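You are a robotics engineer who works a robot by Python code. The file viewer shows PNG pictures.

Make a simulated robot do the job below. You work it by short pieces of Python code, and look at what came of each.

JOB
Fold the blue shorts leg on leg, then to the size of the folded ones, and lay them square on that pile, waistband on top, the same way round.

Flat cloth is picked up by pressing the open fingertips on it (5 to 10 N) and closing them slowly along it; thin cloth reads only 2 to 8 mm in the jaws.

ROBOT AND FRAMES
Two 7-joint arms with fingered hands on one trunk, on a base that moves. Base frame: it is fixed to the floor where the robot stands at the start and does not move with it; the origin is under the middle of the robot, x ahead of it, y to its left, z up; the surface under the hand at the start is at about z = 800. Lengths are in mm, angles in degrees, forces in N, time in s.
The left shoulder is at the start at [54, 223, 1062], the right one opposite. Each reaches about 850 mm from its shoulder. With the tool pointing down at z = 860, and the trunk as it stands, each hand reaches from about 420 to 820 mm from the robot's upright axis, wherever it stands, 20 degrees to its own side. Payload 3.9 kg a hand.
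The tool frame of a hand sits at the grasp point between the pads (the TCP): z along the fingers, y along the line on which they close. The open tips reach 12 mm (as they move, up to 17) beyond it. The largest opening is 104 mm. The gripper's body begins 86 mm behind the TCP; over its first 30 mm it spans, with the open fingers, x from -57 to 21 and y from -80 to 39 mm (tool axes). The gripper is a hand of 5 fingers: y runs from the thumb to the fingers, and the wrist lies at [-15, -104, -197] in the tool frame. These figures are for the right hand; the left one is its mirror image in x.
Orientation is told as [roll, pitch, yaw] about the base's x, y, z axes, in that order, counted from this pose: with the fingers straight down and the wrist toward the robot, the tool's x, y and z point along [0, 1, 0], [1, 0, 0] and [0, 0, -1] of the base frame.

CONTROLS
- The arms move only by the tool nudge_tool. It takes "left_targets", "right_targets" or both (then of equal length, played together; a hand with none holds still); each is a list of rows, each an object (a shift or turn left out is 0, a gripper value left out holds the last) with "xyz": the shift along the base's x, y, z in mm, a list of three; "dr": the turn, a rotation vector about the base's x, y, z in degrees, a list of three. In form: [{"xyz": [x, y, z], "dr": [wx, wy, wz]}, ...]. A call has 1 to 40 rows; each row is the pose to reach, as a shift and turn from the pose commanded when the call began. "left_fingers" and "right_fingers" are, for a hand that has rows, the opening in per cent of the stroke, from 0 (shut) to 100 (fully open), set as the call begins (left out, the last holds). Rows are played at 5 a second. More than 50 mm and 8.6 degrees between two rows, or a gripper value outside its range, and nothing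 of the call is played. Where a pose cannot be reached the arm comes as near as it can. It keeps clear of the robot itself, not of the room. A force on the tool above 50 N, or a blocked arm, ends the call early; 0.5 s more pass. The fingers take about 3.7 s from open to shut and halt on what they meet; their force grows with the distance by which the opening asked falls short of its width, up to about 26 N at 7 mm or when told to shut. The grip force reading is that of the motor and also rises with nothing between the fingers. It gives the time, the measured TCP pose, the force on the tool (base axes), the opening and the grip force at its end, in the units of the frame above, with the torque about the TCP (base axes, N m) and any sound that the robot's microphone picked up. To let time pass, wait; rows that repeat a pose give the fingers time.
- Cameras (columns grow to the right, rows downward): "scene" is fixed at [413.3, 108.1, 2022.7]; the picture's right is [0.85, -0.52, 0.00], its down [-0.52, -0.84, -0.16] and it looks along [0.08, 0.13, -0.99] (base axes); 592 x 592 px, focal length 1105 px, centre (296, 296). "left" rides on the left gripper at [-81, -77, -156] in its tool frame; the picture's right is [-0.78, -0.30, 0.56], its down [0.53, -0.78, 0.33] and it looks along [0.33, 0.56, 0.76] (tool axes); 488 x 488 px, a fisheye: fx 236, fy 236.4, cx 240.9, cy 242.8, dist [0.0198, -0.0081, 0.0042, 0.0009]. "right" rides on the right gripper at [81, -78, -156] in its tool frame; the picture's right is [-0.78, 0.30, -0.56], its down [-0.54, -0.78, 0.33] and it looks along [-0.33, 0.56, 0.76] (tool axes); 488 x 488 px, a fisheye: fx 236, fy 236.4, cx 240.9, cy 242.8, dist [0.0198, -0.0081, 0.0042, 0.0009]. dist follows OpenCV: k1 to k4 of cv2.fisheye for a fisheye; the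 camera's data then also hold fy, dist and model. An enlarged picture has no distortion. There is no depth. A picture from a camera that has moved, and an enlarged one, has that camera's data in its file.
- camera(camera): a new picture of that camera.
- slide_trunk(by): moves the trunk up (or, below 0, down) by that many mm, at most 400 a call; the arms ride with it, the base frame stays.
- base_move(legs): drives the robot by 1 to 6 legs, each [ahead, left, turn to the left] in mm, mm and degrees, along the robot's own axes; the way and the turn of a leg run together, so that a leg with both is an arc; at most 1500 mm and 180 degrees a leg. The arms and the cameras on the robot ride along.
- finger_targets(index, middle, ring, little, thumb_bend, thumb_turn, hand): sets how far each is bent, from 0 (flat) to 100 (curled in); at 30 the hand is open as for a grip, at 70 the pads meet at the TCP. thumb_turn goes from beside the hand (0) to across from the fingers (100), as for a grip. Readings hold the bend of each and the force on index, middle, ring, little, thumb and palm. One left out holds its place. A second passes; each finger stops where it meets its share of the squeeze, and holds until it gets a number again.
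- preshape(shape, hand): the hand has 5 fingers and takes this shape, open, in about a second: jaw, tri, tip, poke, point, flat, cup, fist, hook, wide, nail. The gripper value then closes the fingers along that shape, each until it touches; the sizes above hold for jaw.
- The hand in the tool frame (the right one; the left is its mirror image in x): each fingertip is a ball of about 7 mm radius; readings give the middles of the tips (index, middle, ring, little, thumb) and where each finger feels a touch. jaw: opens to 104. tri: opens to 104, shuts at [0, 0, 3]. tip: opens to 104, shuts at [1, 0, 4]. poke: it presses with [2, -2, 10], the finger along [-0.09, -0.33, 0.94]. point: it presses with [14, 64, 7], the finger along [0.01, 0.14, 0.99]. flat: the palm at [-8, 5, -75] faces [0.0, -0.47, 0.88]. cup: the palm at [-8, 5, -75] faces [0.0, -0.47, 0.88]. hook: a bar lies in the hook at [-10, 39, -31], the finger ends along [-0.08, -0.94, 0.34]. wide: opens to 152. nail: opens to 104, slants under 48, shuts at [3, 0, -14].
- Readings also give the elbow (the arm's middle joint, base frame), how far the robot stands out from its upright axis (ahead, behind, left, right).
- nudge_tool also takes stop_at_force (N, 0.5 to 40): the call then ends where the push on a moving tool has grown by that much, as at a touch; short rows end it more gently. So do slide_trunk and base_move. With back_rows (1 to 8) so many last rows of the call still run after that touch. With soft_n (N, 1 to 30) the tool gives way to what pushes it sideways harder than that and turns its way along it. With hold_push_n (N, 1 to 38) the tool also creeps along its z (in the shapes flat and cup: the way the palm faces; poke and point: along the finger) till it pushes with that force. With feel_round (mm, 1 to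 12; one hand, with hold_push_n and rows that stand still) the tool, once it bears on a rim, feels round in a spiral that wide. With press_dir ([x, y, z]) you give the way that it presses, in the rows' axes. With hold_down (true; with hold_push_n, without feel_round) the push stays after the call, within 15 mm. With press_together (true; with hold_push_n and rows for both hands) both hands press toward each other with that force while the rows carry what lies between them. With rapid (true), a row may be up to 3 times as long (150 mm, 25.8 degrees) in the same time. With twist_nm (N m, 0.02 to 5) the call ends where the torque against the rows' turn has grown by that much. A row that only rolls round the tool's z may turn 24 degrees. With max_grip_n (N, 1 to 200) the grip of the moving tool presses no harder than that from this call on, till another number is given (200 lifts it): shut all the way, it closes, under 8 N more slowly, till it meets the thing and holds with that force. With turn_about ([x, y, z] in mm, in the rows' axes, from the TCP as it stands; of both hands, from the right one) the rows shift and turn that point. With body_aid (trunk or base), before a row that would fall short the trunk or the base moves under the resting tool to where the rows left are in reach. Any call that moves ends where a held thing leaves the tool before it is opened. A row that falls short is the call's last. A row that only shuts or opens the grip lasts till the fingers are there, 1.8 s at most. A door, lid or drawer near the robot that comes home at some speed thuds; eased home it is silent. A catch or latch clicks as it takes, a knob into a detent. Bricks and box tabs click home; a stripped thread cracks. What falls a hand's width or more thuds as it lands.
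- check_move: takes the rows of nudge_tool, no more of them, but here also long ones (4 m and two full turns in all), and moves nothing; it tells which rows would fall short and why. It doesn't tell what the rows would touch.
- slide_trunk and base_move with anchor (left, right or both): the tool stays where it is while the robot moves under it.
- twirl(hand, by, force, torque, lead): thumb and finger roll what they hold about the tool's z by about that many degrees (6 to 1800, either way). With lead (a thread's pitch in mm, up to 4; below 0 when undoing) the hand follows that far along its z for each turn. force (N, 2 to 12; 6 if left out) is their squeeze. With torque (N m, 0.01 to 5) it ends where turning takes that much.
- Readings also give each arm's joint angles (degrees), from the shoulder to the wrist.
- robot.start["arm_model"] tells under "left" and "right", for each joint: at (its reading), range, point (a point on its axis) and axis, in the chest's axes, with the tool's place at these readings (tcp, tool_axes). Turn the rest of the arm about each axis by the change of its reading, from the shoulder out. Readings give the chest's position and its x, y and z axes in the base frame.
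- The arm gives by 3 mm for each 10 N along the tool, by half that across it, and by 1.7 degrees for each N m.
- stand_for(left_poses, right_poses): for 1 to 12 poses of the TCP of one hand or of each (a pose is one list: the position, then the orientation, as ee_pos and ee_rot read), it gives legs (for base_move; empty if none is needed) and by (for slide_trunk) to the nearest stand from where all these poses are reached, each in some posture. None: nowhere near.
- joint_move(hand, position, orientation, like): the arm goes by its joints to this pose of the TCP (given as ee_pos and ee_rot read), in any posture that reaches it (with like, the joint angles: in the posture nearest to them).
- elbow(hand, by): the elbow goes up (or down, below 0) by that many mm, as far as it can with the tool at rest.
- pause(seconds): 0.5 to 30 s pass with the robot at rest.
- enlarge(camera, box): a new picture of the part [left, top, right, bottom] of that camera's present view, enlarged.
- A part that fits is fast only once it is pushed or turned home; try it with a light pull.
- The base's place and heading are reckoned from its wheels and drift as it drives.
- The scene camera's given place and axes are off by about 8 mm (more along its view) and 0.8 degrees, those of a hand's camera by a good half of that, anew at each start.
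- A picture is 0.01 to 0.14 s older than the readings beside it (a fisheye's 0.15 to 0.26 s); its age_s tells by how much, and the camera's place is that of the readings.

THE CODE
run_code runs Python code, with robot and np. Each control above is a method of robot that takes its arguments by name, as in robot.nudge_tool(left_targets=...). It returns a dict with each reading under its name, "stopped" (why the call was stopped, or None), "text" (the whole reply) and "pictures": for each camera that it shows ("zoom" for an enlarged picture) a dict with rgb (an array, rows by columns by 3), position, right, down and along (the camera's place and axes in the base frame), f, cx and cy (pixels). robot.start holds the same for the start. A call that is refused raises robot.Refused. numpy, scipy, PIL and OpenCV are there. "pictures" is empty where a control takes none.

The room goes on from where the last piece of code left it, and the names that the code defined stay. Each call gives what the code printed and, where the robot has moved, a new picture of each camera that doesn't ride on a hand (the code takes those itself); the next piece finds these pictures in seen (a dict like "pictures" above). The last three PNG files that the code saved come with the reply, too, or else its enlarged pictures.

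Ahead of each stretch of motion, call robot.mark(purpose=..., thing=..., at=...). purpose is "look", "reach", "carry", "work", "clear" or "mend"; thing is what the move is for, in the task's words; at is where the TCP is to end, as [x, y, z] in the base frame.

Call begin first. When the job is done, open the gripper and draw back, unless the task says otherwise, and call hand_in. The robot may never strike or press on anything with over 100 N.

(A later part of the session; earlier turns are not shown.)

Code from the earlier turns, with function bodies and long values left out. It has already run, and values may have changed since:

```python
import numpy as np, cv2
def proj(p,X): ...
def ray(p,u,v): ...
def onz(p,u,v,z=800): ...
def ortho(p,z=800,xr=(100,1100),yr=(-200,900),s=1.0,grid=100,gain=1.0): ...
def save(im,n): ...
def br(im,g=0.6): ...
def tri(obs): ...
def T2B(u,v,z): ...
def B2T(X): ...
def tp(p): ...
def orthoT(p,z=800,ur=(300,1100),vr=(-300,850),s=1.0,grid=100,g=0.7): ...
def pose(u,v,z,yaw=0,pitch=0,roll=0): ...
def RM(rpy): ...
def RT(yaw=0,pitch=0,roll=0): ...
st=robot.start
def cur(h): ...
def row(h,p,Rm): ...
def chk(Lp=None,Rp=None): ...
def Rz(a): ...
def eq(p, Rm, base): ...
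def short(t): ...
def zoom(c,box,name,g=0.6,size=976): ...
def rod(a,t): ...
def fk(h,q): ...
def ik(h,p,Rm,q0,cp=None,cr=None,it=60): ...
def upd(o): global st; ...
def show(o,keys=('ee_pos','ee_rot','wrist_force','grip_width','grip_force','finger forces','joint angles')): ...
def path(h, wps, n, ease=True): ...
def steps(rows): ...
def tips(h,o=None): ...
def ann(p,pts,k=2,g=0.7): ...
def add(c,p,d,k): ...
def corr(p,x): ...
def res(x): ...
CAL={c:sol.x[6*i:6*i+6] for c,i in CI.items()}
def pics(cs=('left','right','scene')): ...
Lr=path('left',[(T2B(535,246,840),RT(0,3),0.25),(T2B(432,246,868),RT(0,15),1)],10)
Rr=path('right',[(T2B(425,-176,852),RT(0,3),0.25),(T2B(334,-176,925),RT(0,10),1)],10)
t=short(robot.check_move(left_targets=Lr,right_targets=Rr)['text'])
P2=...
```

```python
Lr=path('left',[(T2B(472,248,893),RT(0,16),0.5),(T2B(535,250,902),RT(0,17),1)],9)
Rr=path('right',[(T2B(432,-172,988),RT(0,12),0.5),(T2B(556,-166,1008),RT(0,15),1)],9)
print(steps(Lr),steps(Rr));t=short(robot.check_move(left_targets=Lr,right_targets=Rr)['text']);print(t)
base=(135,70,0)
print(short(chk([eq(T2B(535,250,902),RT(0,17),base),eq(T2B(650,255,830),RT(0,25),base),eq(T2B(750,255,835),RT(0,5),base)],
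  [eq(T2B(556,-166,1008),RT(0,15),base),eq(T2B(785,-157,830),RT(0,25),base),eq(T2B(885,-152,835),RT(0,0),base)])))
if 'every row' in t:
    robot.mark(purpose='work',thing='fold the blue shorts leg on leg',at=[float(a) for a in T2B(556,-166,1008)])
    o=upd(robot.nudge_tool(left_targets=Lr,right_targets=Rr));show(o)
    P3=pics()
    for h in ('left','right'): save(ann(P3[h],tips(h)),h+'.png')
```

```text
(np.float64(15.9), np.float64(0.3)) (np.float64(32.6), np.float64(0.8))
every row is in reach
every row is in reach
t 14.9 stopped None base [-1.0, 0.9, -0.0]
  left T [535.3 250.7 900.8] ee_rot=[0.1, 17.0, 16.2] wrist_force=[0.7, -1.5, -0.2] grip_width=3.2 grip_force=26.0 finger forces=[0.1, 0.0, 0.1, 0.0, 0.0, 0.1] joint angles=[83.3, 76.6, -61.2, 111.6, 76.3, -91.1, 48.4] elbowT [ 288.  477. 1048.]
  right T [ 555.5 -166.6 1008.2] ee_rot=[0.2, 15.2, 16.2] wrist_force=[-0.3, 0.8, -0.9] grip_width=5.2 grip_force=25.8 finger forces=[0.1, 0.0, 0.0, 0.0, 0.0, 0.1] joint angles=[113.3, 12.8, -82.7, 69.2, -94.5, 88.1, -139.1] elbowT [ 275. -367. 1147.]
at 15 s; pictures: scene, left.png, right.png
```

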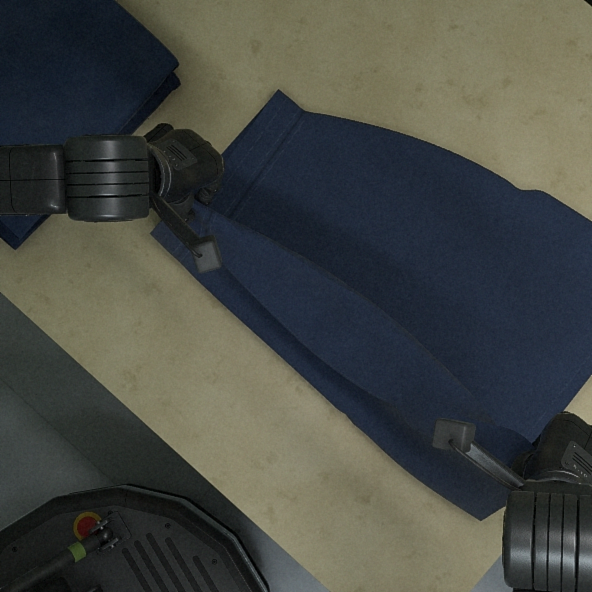

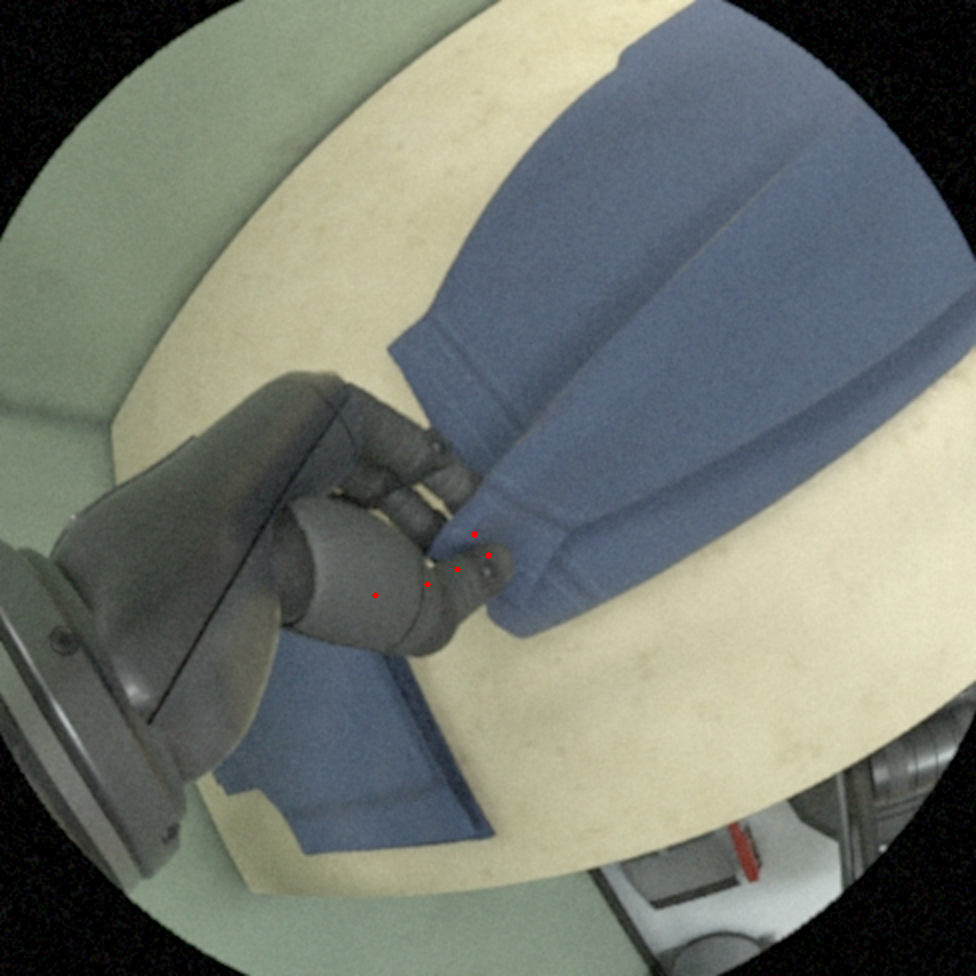

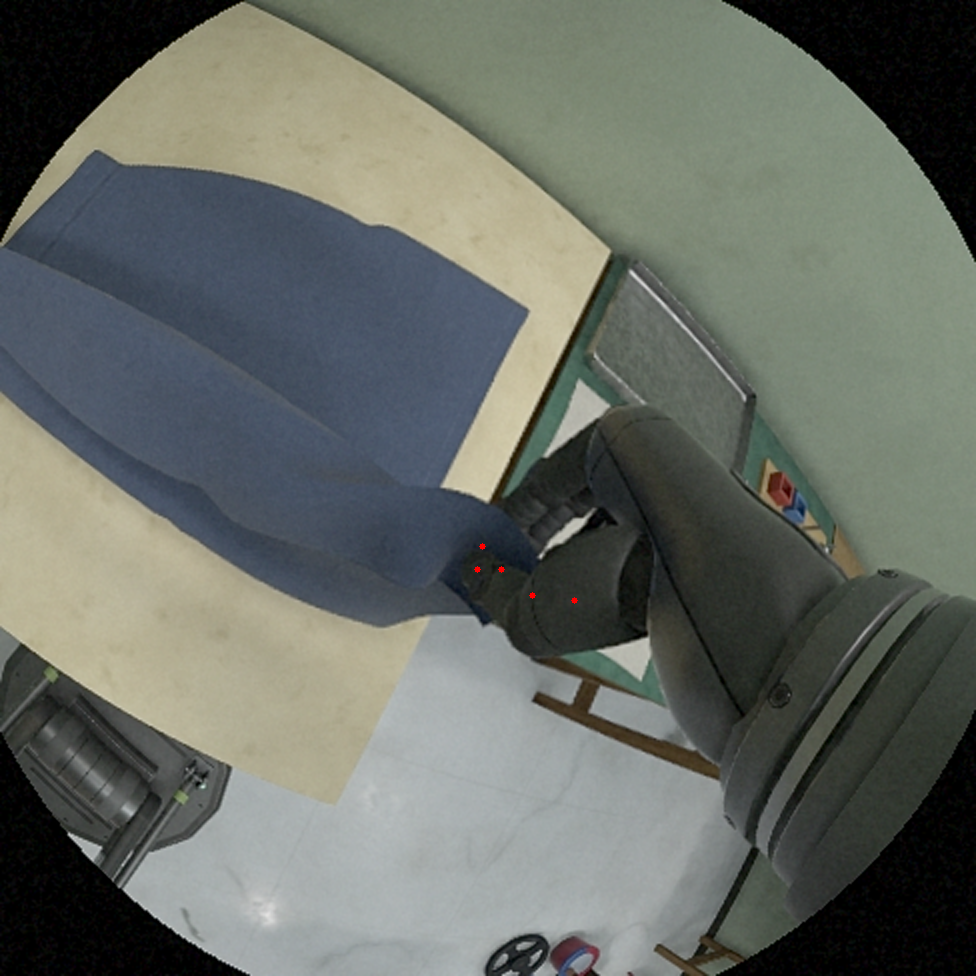

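```python
def leg_to(u,v,hT):
    x,y,h=st['robot x, y, heading'];b=T2B(u,v,0);dth=hT+16-h
    d=Rz(-(h+dth/2))@np.array([b[0]-x,b[1]-y,0]);a=np.radians(dth)/2
    k=np.sin(a)/a if abs(a)>1e-6 else 1
    return [float(d[0]/k),float(d[1]/k),float(dth)]
lg=leg_to(135,70,0);print(lg)
o=upd(robot.base_move(legs=[lg],anchor='both'));show(o);print(o['text'])
P4=pics()
for h in ('left','right'): save(ann(P4[h],tips(h)),h+'.png')
save(orthoT(P4['scene'],z=802,ur=(300,950),vr=(-300,500),s=1.4,grid=50),'a.png')
```

```text
[125.21554500041157, 87.36029817678133, 16.0]
t 20.1 stopped None base [106.0, 101.5, 16.0]
  left T [533.  247.9 901.4] ee_rot=[0.2, 17.3, 16.3] wrist_force=[0.3, 0.1, 0.1] grip_width=2.0 grip_force=26.6 finger forces=[0.0, 0.0, 0.0, 0.0, 0.0, 0.1] joint angles=[89.9, 52.6, -66.9, 128.6, 76.4, -100.5, 71.5] elbowT [ 400.  539. 1037.]
  right T [ 553.6 -169.6 1008.7] ee_rot=[0.2, 15.2, 16.2] wrist_force=[-0.1, 0.6, -0.9] grip_width=5.2 grip_force=25.5 finger forces=[0.0, 0.1, 0.0, 0.0, 0.0, 0.0] joint angles=[116.4, 59.9, -77.9, 118.5, -87.7, 98.2, -121.5] elbowT [ 359. -430. 1121.]
time: 20.1
left_ee_pos: [444.0, 385.2, 901.4]
left_ee_rot: [0.2, 17.3, 16.3]
left_wrist_force: [0.3, 0.1, 0.1]
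left_ft_torque: [-0.06, 0.03, -0.02]
left_grip_width: 2.0
left_grip_force: 26.6
left_shape: jaw
left_bend: [62.0, 72.0, 71.0, 71.0, 71.0, 98.0]
left_finger forces: [0.0, 0.0, 0.0, 0.0, 0.0, 0.1]
left_fingertips: [[-7.3, 15.3, 5.3], [10.2, 2.0, 1.9], [26.4, 3.1, 0.8], [42.3, 4.3, -12.3], [-11.0, 0.5, -1.2]]
left_joint angles: [89.9, 52.6, -66.9, 128.6, 76.4, -100.5, 71.5]
left_elbow: [236.0, 628.0, 1037.0]
right_ee_pos: [578.9, -10.4, 1008.7]
right_ee_rot: [0.2, 15.2, 16.2]
right_wrist_force: [-0.1, 0.6, -0.9]
right_ft_torque: [0.01, 0.03, 0.01]
right_grip_width: 5.2
right_grip_force: 25.5
right_shape: jaw
right_bend: [63.0, 69.0, 71.0, 71.0, 70.0, 100.0]
right_finger forces: [0.0, 0.1, 0.0, 0.0, 0.0, 0.0]
right_fingertips: [[0.9, 15.0, 5.0], [-10.7, 9.4, 3.8], [-27.8, 3.3, 1.1], [-42.1, 6.3, -11.9], [3.2, 0.6, -1.9]]
right_joint angles: [116.4, 59.9, -77.9, 118.5, -87.7, 98.2, -121.5]
right_elbow: [464.0, -314.0, 1121.0]
trunk travel left (down, up): [-185.0, 206.0]
robot x, y, heading: [106.0, 101.5, 16.0]
stands out: [480.0, 420.0, 540.0, 570.0]
chest position: [125.5, 105.0, 1067.5]
chest axes: [[0.9499, 0.2726, -0.153], [-0.2758, 0.9612, 0.0003], [0.1472, 0.0419, 0.9882]]
at 20 s; pictures: scene, left.png, right.png, a.png
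```

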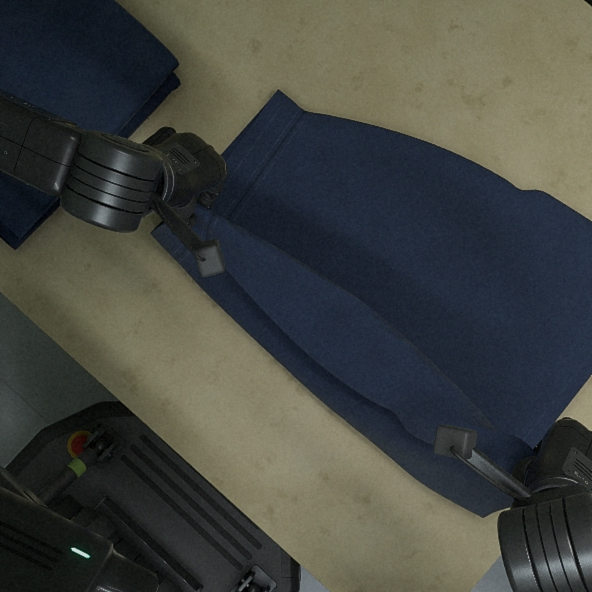

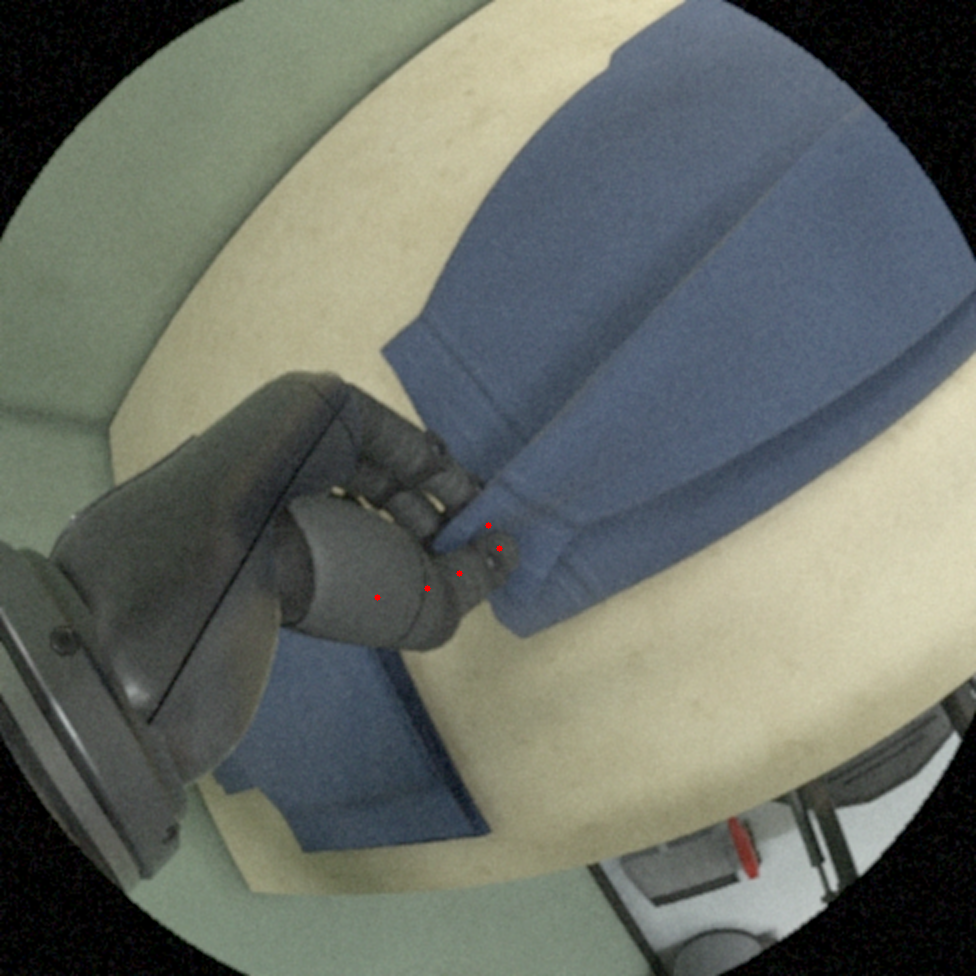

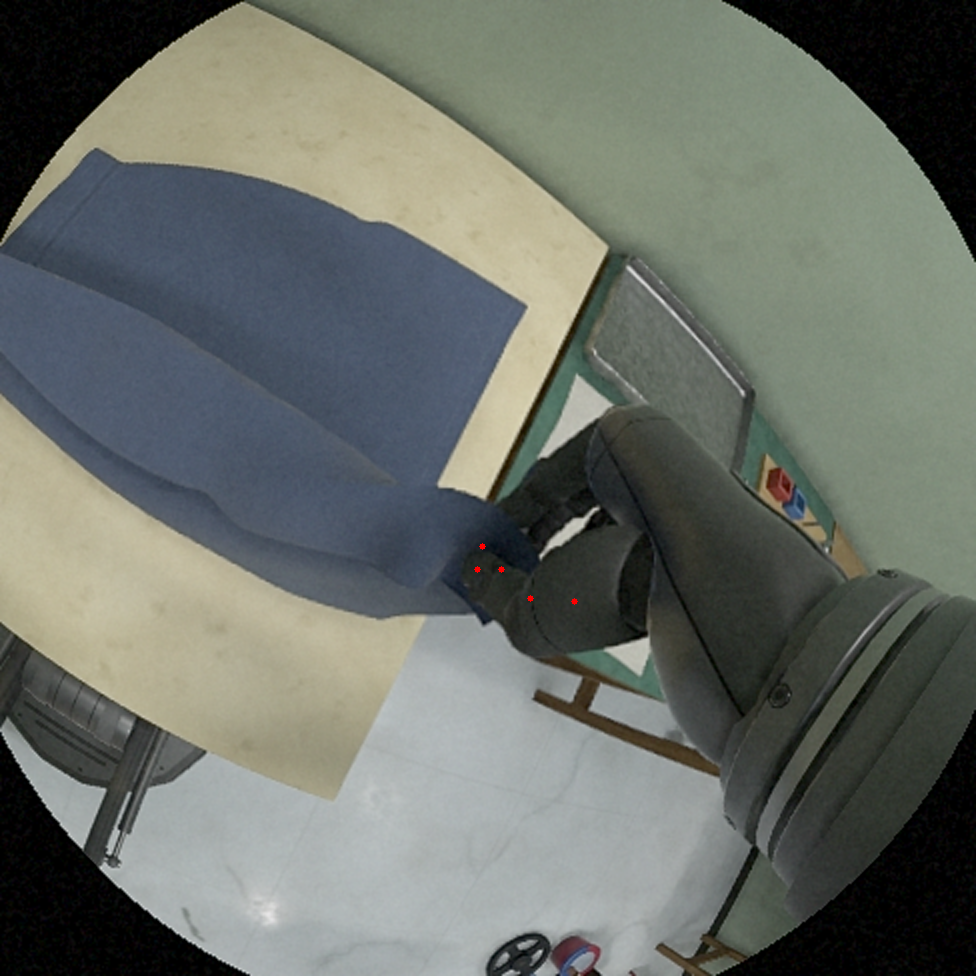

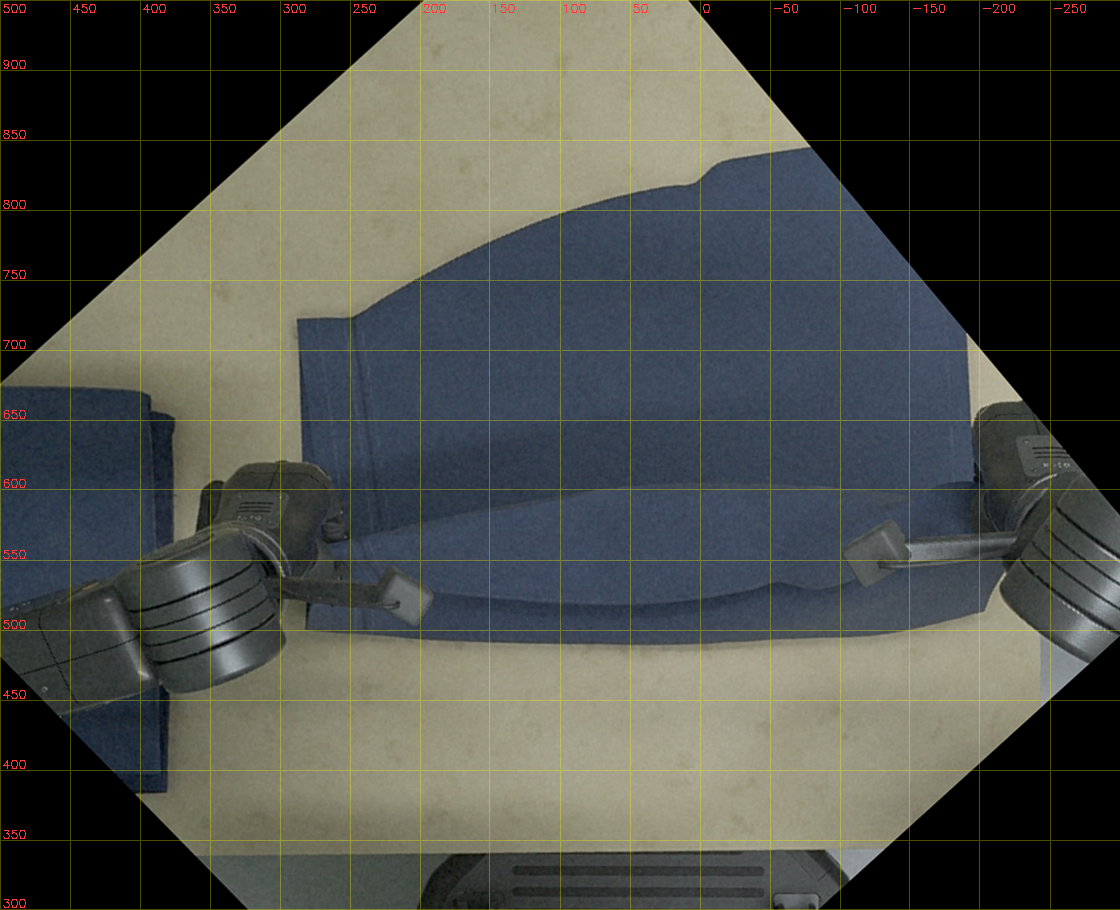

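```python
Lr=path('left',[(T2B(590,251,878),RT(0,21),0.5),(T2B(634,254,833),RT(0,25),1)],11)
Rr=path('right',[(T2B(682,-164,948),RT(0,20),0.5),(T2B(772,-159,835),RT(0,25),1)],11)
print(steps(Lr),steps(Rr));t=short(robot.check_move(left_targets=Lr,right_targets=Rr)['text']);print(t)
if 'every row' in t:
    robot.mark(purpose='work',thing='fold the blue shorts leg on leg',at=[float(a) for a in T2B(772,-159,835)])
    o=upd(robot.nudge_tool(left_targets=Lr,right_targets=Rr));show(o)
    print(o['left_fingertips'],o['right_fingertips'])
    P5=pics()
    for h in ('left','right'): save(ann(P5[h],tips(h)),h+'.png')
    save(orthoT(P5['scene'],z=805,ur=(300,950),vr=(-300,500),s=1.4,grid=50),'a.png')
```

```text
(np.float64(13.5), np.float64(0.9)) (np.float64(30.9), np.float64(1.1))
every row is in reach
t 24.2 stopped None base [105.9, 101.5, 16.0]
  left T [634.2 254.5 832.2] ee_rot=[0.0, 25.0, 16.0] wrist_force=[0.7, -0.1, 0.2] grip_width=2.0 grip_force=26.3 finger forces=[0.1, 0.1, 0.0, 0.0, 0.0, 0.1] joint angles=[84.3, 43.5, -71.3, 100.8, 71.3, -93.2, 53.6] elbowT [ 432.  501. 1006.]
  right T [ 772.4 -157.7  835.3] ee_rot=[-0.2, 24.9, 16.2] wrist_force=[-0.7, 0.3, -0.4] grip_width=5.2 grip_force=26.5 finger forces=[0.0, 0.1, 0.0, 0.0, 0.1, 0.0] joint angles=[96.8, 29.4, -86.1, 58.1, -99.0, 80.9, -151.2] elbowT [ 483. -300. 1053.]
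[[-7.3, 15.3, 5.3], [10.2, 2.0, 1.9], [26.4, 3.1, 0.8], [42.3, 4.3, -12.3], [-11.0, 0.5, -1.2]] [[1.3, 14.8, 3.2], [-10.7, 9.4, 3.8], [-27.8, 3.3, 1.1], [-42.1, 6.3, -11.9], [3.2, 0.6, -1.9]]
at 24 s; pictures: scene, left.png, right.png, a.png
```

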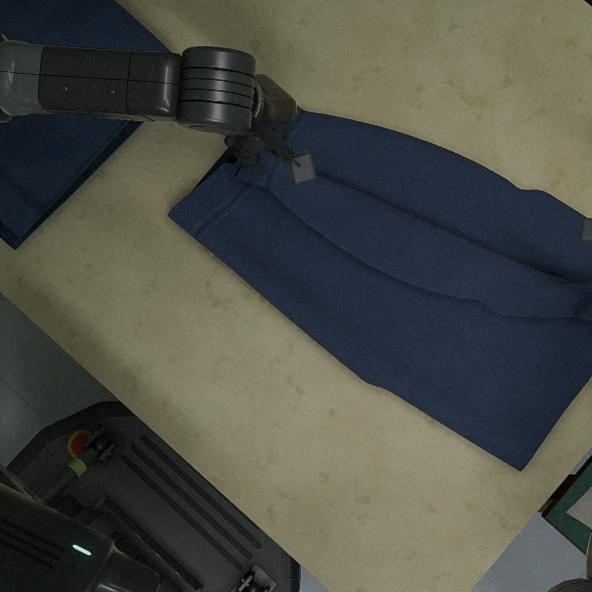

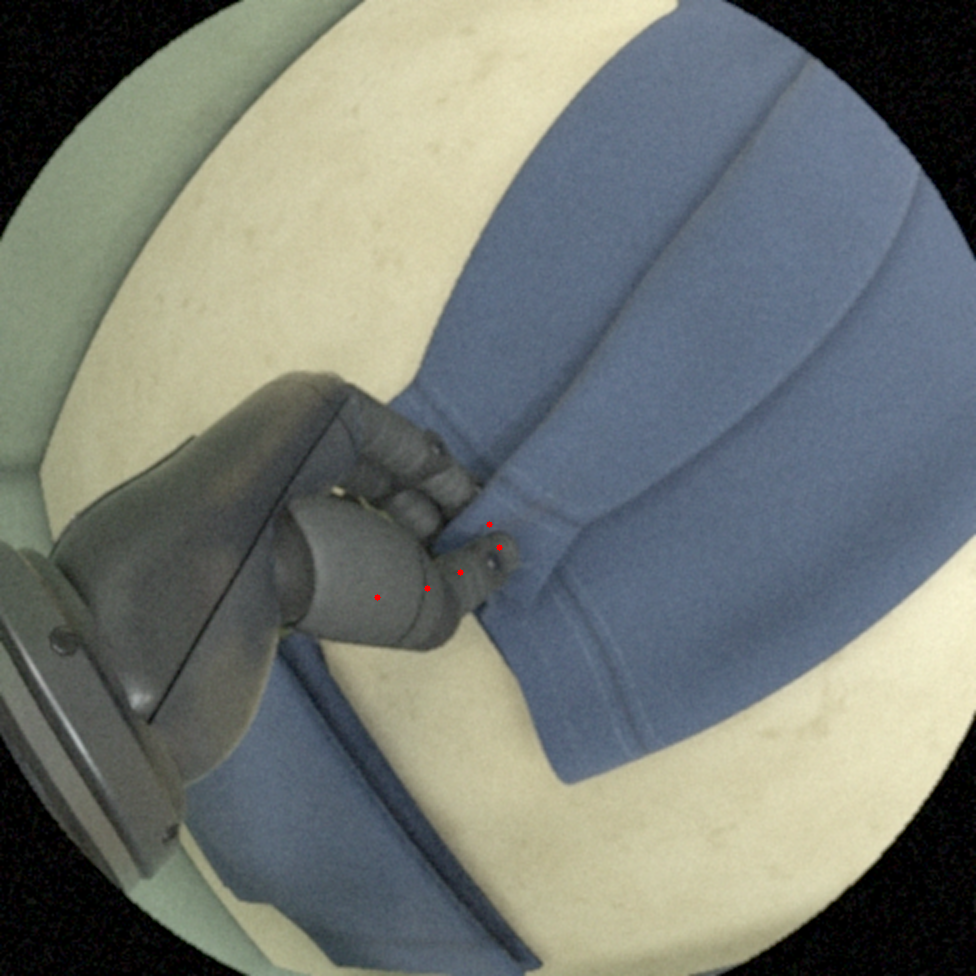

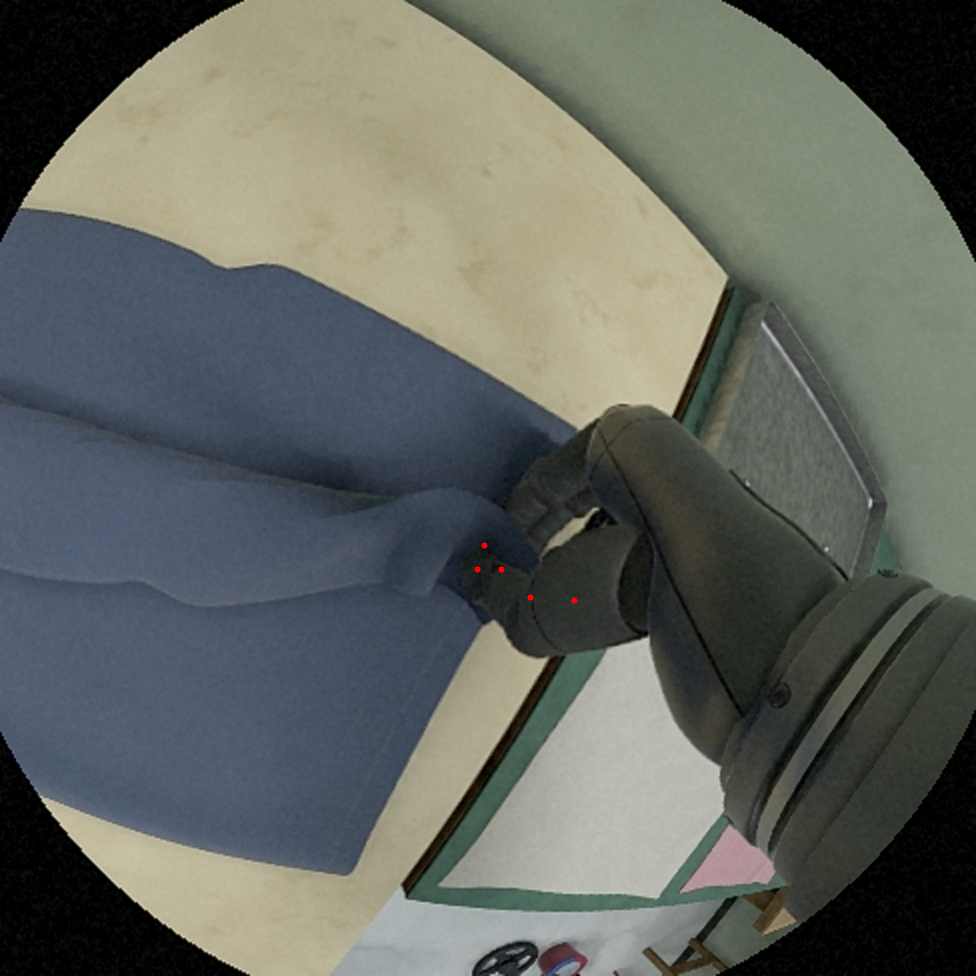

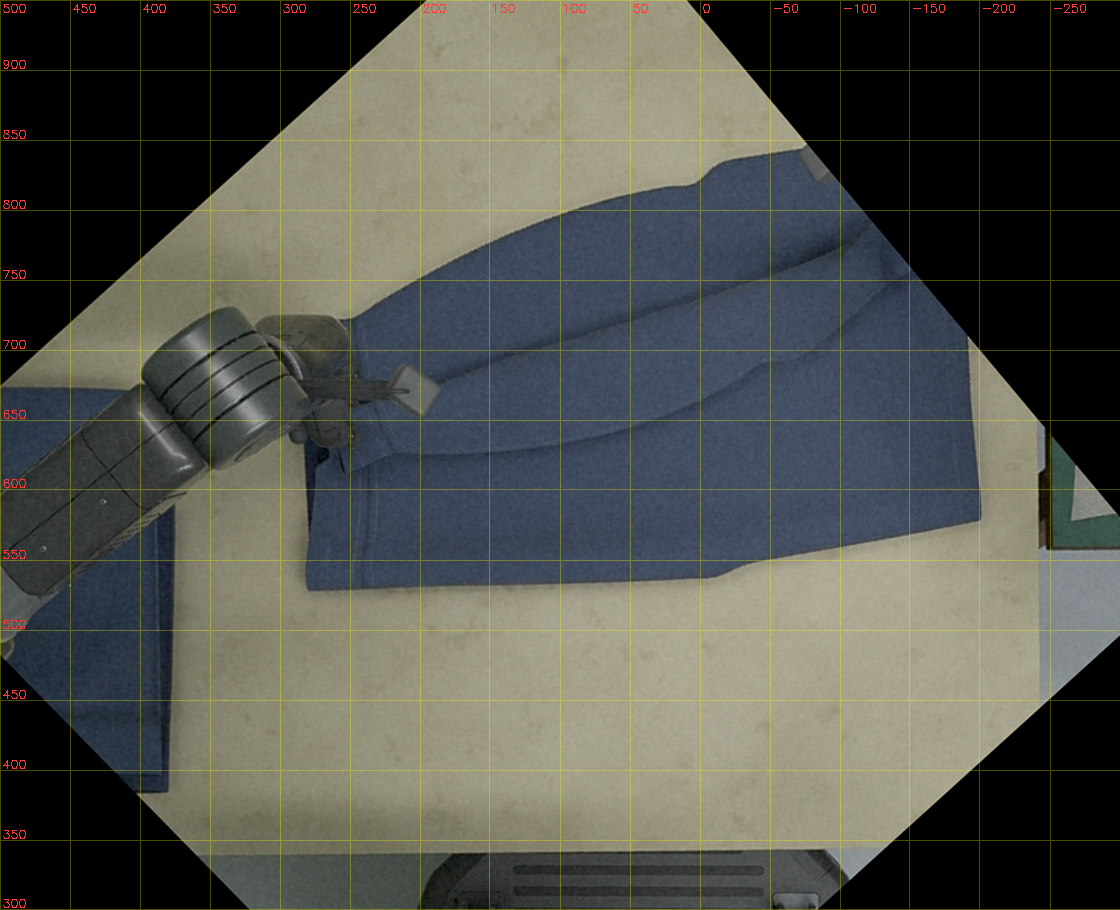

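```python
Lr=path('left',[(T2B(668,250,827),RT(0,5))],9)
Rr=path('right',[(T2B(806,-158,827),RT(0,5))],9)
t=short(robot.check_move(left_targets=Lr+[row('left',T2B(760,250,827),RT(0,0))],right_targets=Rr+[row('right',T2B(900,-153,827),RT(0,0))])['text']);print(t)
robot.mark(purpose='work',thing='let go and smooth out the side edge of the blue shorts',at=[float(a) for a in T2B(895,-153,827)])
o=upd(robot.nudge_tool(left_targets=Lr,right_targets=Rr,left_fingers=50,right_fingers=50));show(o)
print(np.round([B2T(x) for x in tips('left')]),np.round([B2T(x) for x in tips('right')]))
P6=pics()
for h in ('left','right'): save(ann(P6[h],tips(h)),h+'.png')
save(orthoT(P6['scene'],z=805,ur=(300,950),vr=(-300,500),s=1.4,grid=50),'a.png')
```

```text
every row is in reach
t 26.5 stopped None base [105.9, 101.5, 16.0]
  left T [667.7 249.7 827.8] ee_rot=[-0.1, 4.9, 15.9] wrist_force=[0.2, 0.1, 0.5] grip_width=52.2 grip_force=0.0 finger forces=[0.1, 0.1, 0.0, 0.1, 0.0, 0.0] joint angles=[82.0, 47.4, -73.7, 110.7, 52.7, -81.6, 61.2] elbowT [415. 518. 999.]
  right T [ 805.4 -157.6  826. ] ee_rot=[0.5, 5.0, 16.0] wrist_force=[-0.1, 0.0, -0.2] grip_width=51.3 grip_force=0.1 finger forces=[0.0, 0.0, 0.0, 0.0, 0.0, 0.1] joint angles=[95.1, 37.1, -88.8, 73.6, -113.0, 62.6, -137.9] elbowT [ 461. -338. 1044.]
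[[700. 244. 821.]
 [701. 261. 821.]
 [700. 277. 825.]
 [703. 291. 836.]
 [633. 250. 827.]] [[ 837. -151.  820.]
 [ 838. -169.  819.]
 [ 838. -185.  823.]
 [ 843. -200.  836.]
 [ 772. -157.  827.]]
at 26 s; pictures: scene, left.png, right.png, a.png
```

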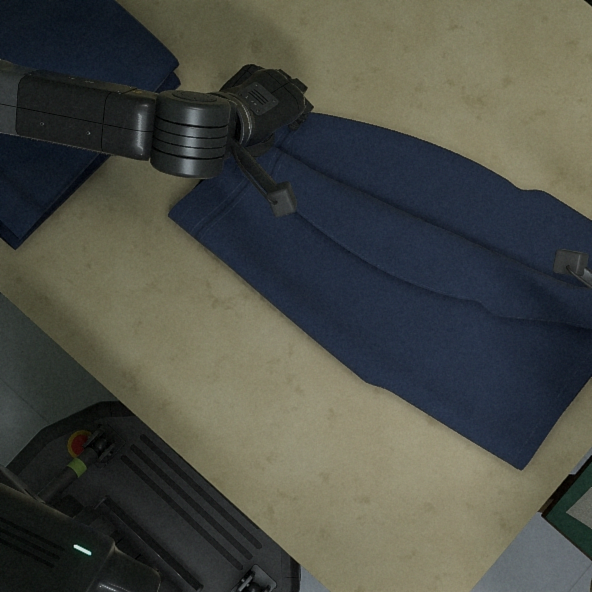

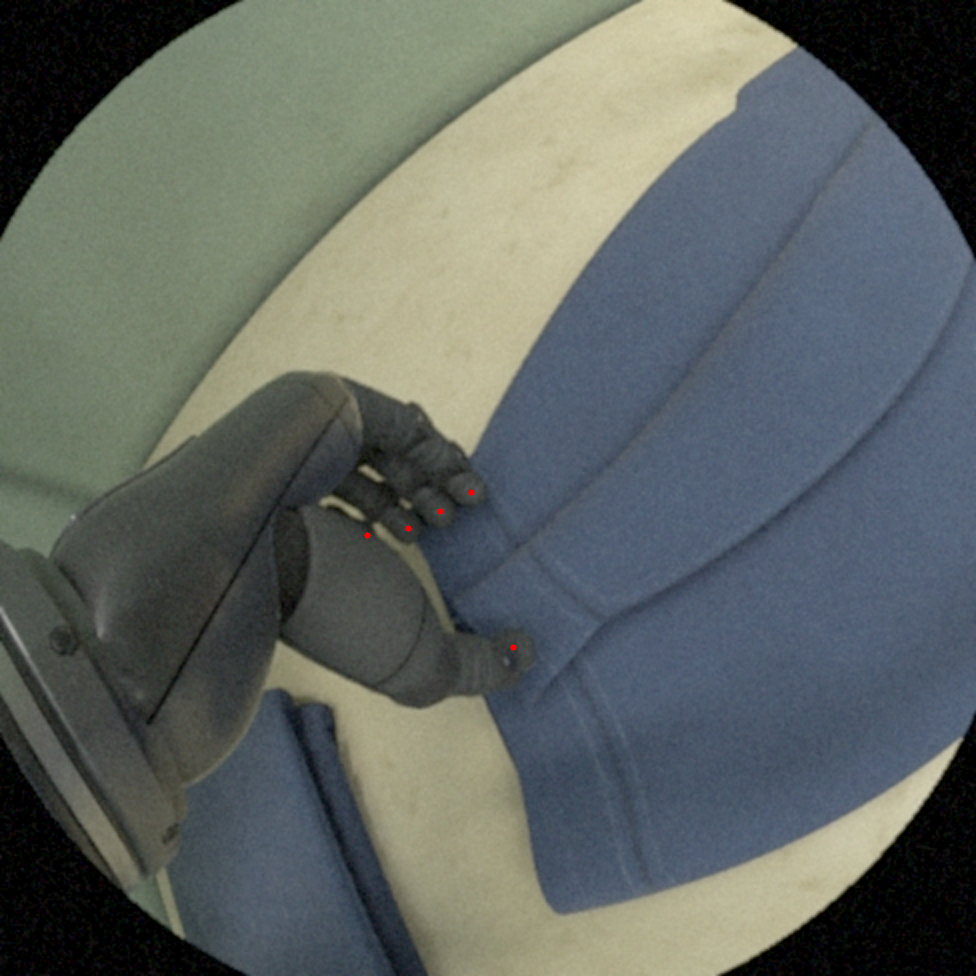

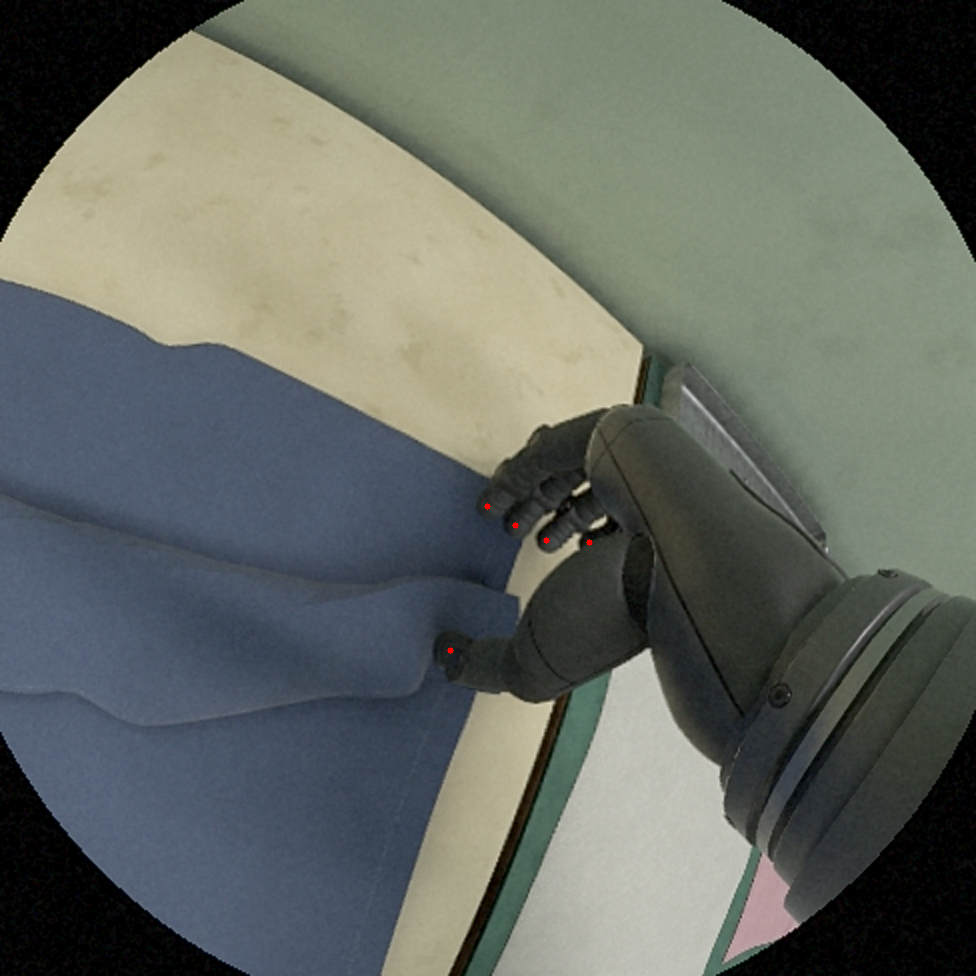

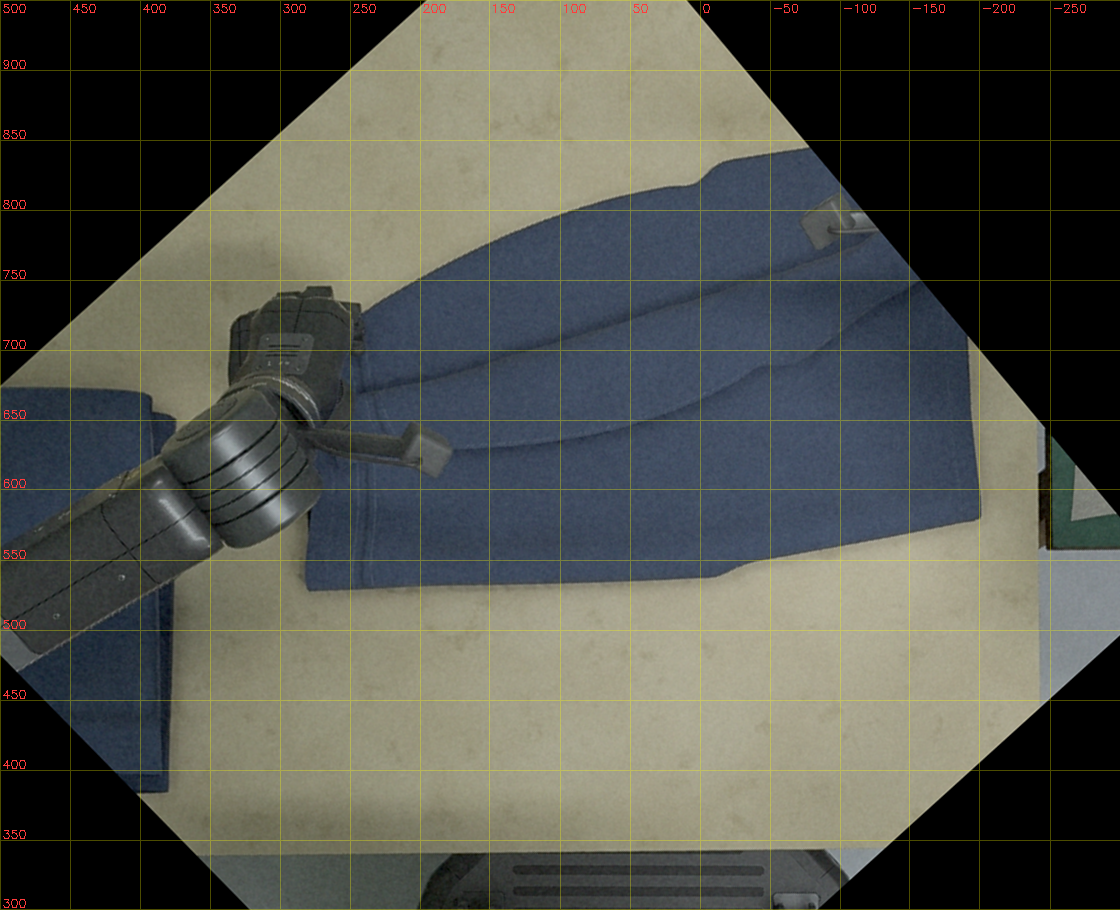

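```python
Lr=path('left',[(T2B(676,248,823),RT(0,-1),0.3),(T2B(722,246,822),RT(0,-3),1)],8)
Rr=path('right',[(T2B(814,-157,824),RT(0,-1),0.3),(T2B(860,-153,823),RT(0,-3),1)],8)
o=upd(robot.nudge_tool(left_targets=Lr,right_targets=Rr));show(o)
print(np.round([B2T(x) for x in tips('left')]),np.round([B2T(x) for x in tips('right')]))
P7=pics()
for h in ('left','right'): save(ann(P7[h],tips(h)),h+'.png')
save(orthoT(P7['scene'],z=805,ur=(300,950),vr=(-300,500),s=1.4,grid=50),'a.png')
```

```text
t 28.6 stopped None base [105.9, 101.5, 16.0]
  left T [722.5 245.6 822.4] ee_rot=[0.0, -2.6, 15.9] wrist_force=[-1.1, -0.3, 2.0] grip_width=52.2 grip_force=0.0 finger forces=[0.0, 0.0, 0.0, 0.0, 0.0, 0.0] joint angles=[80.5, 43.9, -73.9, 103.5, 44.2, -74.7, 59.8] elbowT [426. 503. 988.]
  right T [ 860.4 -152.5  823.6] ee_rot=[-0.1, -2.8, 16.0] wrist_force=[0.4, -0.2, -0.2] grip_width=51.3 grip_force=0.0 finger forces=[0.1, 0.0, 0.0, 0.1, 0.0, 0.0] joint angles=[93.7, 31.4, -88.8, 63.2, -118.1, 54.1, -139.3] elbowT [ 477. -310. 1036.]
[[755. 240. 820.]
 [756. 257. 820.]
 [755. 273. 824.]
 [756. 287. 836.]
 [689. 245. 817.]] [[ 893. -146.  822.]
 [ 894. -164.  821.]
 [ 893. -180.  825.]
 [ 896. -194.  839.]
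 [ 827. -152.  820.]]
at 29 s; pictures: scene, left.png, right.png, a.png
```

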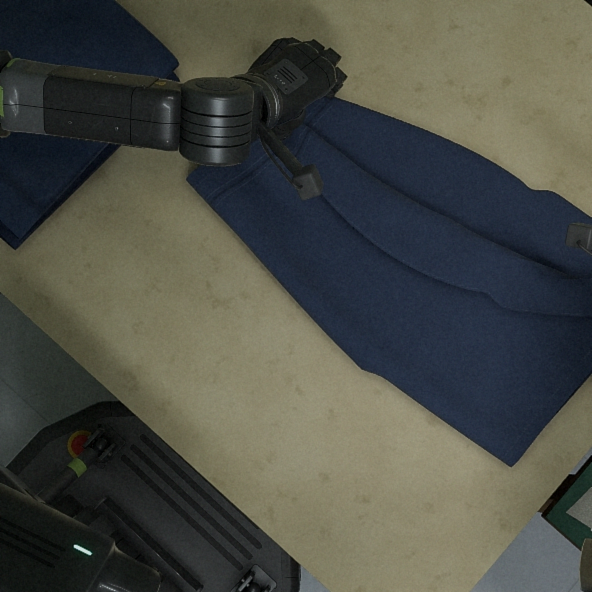

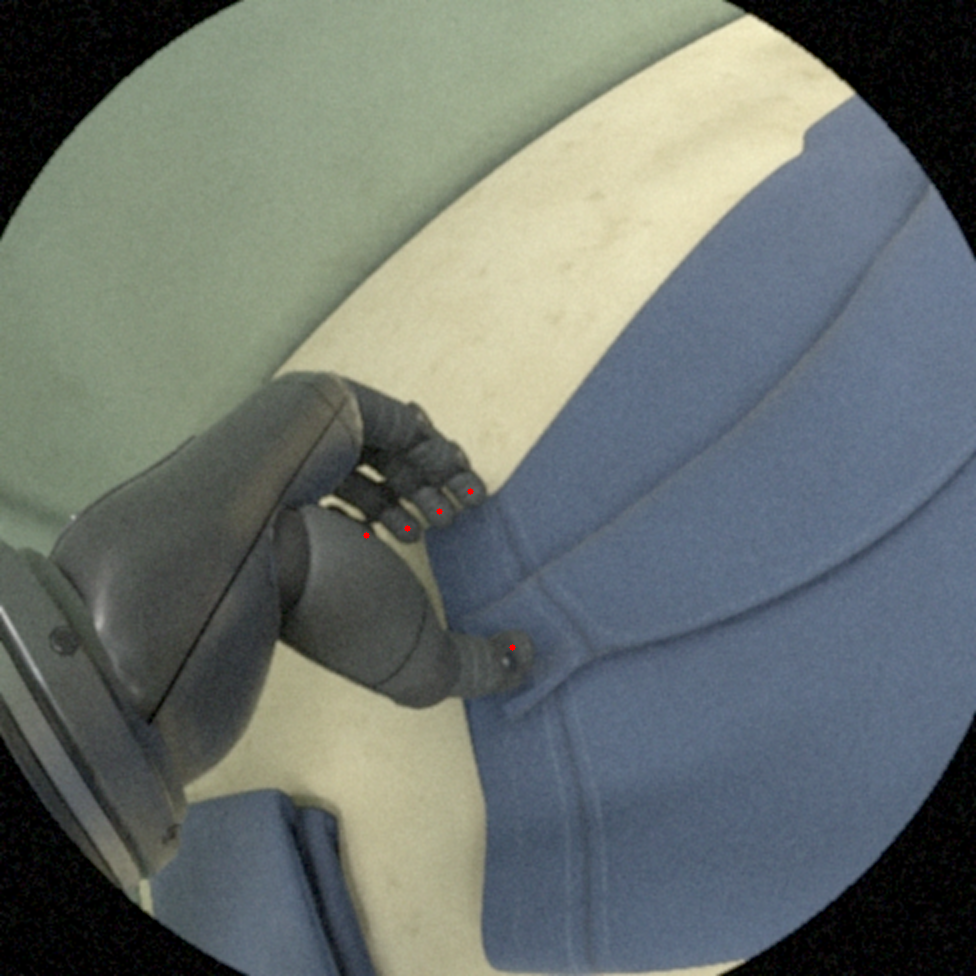

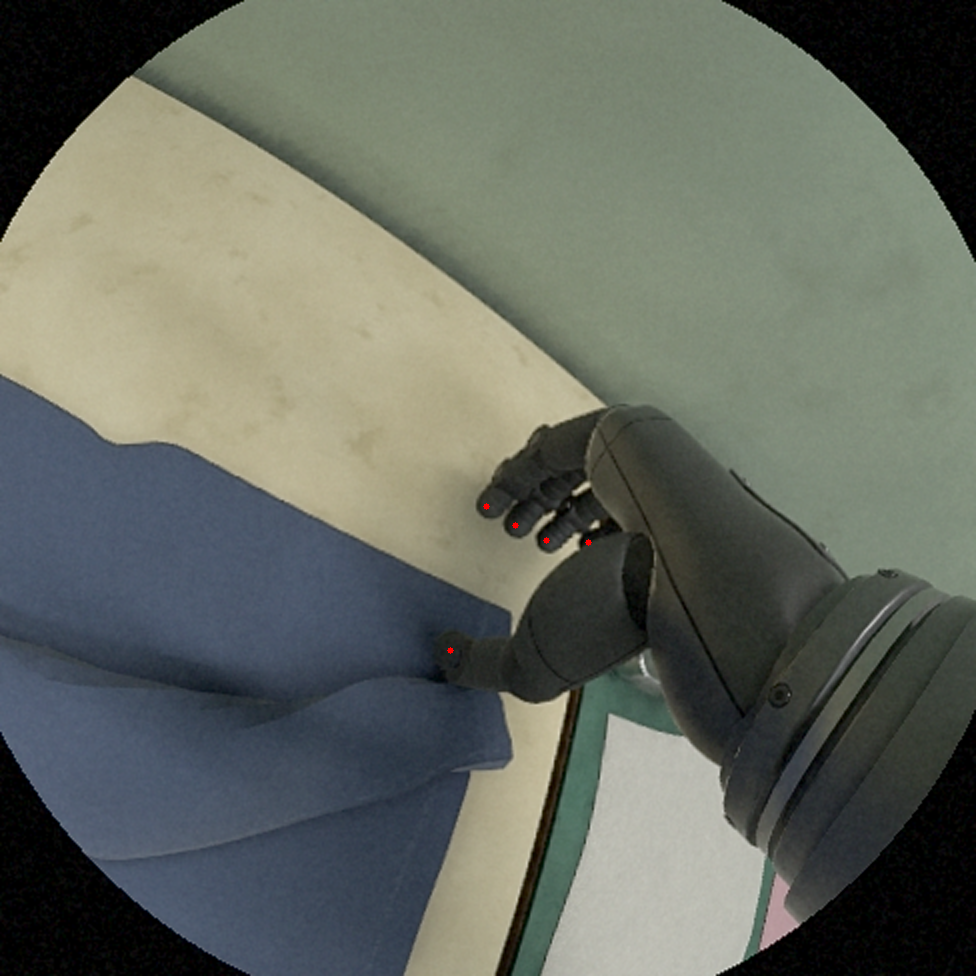

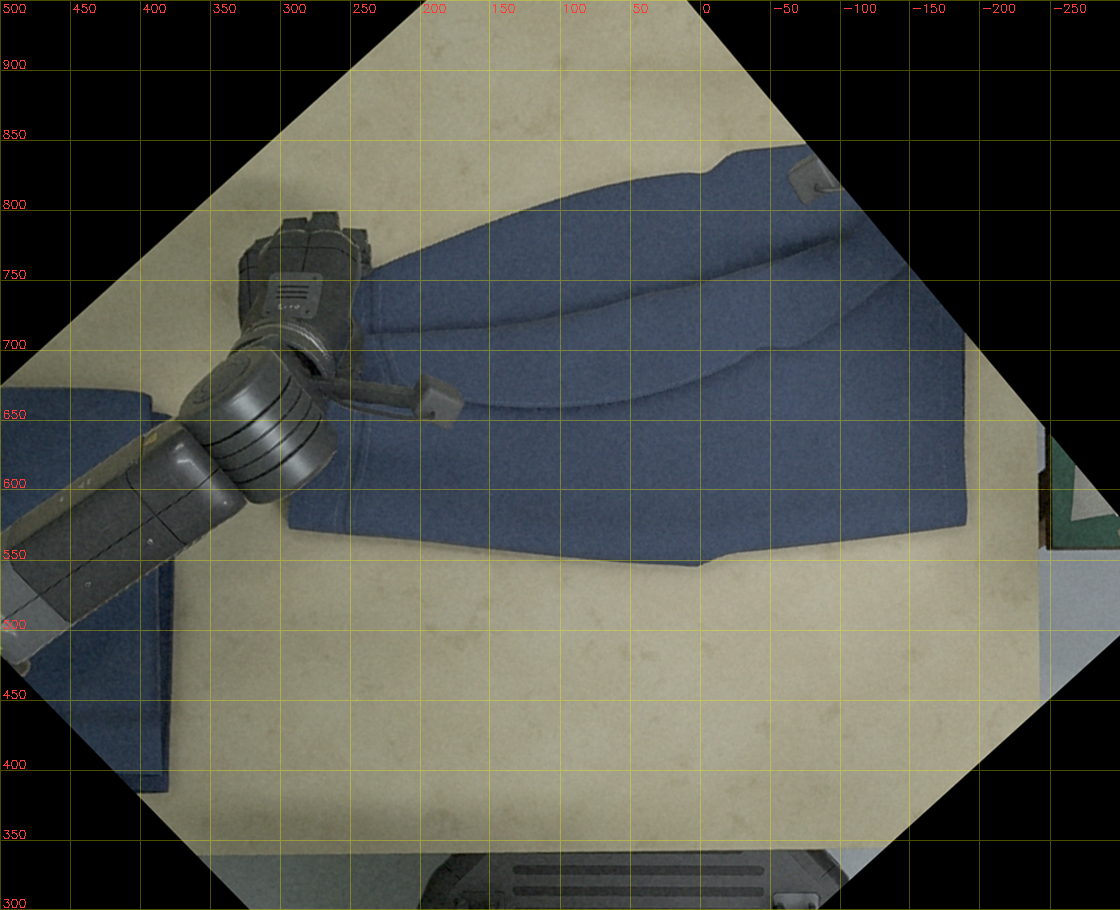

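```python
za=corr(zoom('right',[40,290,280,470],'z1.png',g=0.55),CAL['right'])
zb=corr(zoom('left',[220,130,488,400],'z2.png',g=0.6),CAL['left'])
zc=corr(zoom('scene',[260,80,592,412],'z3.png',g=0.5),CAL['scene'])
```

```text
at 29 s; pictures: z1.png, z2.png, z3.png
```

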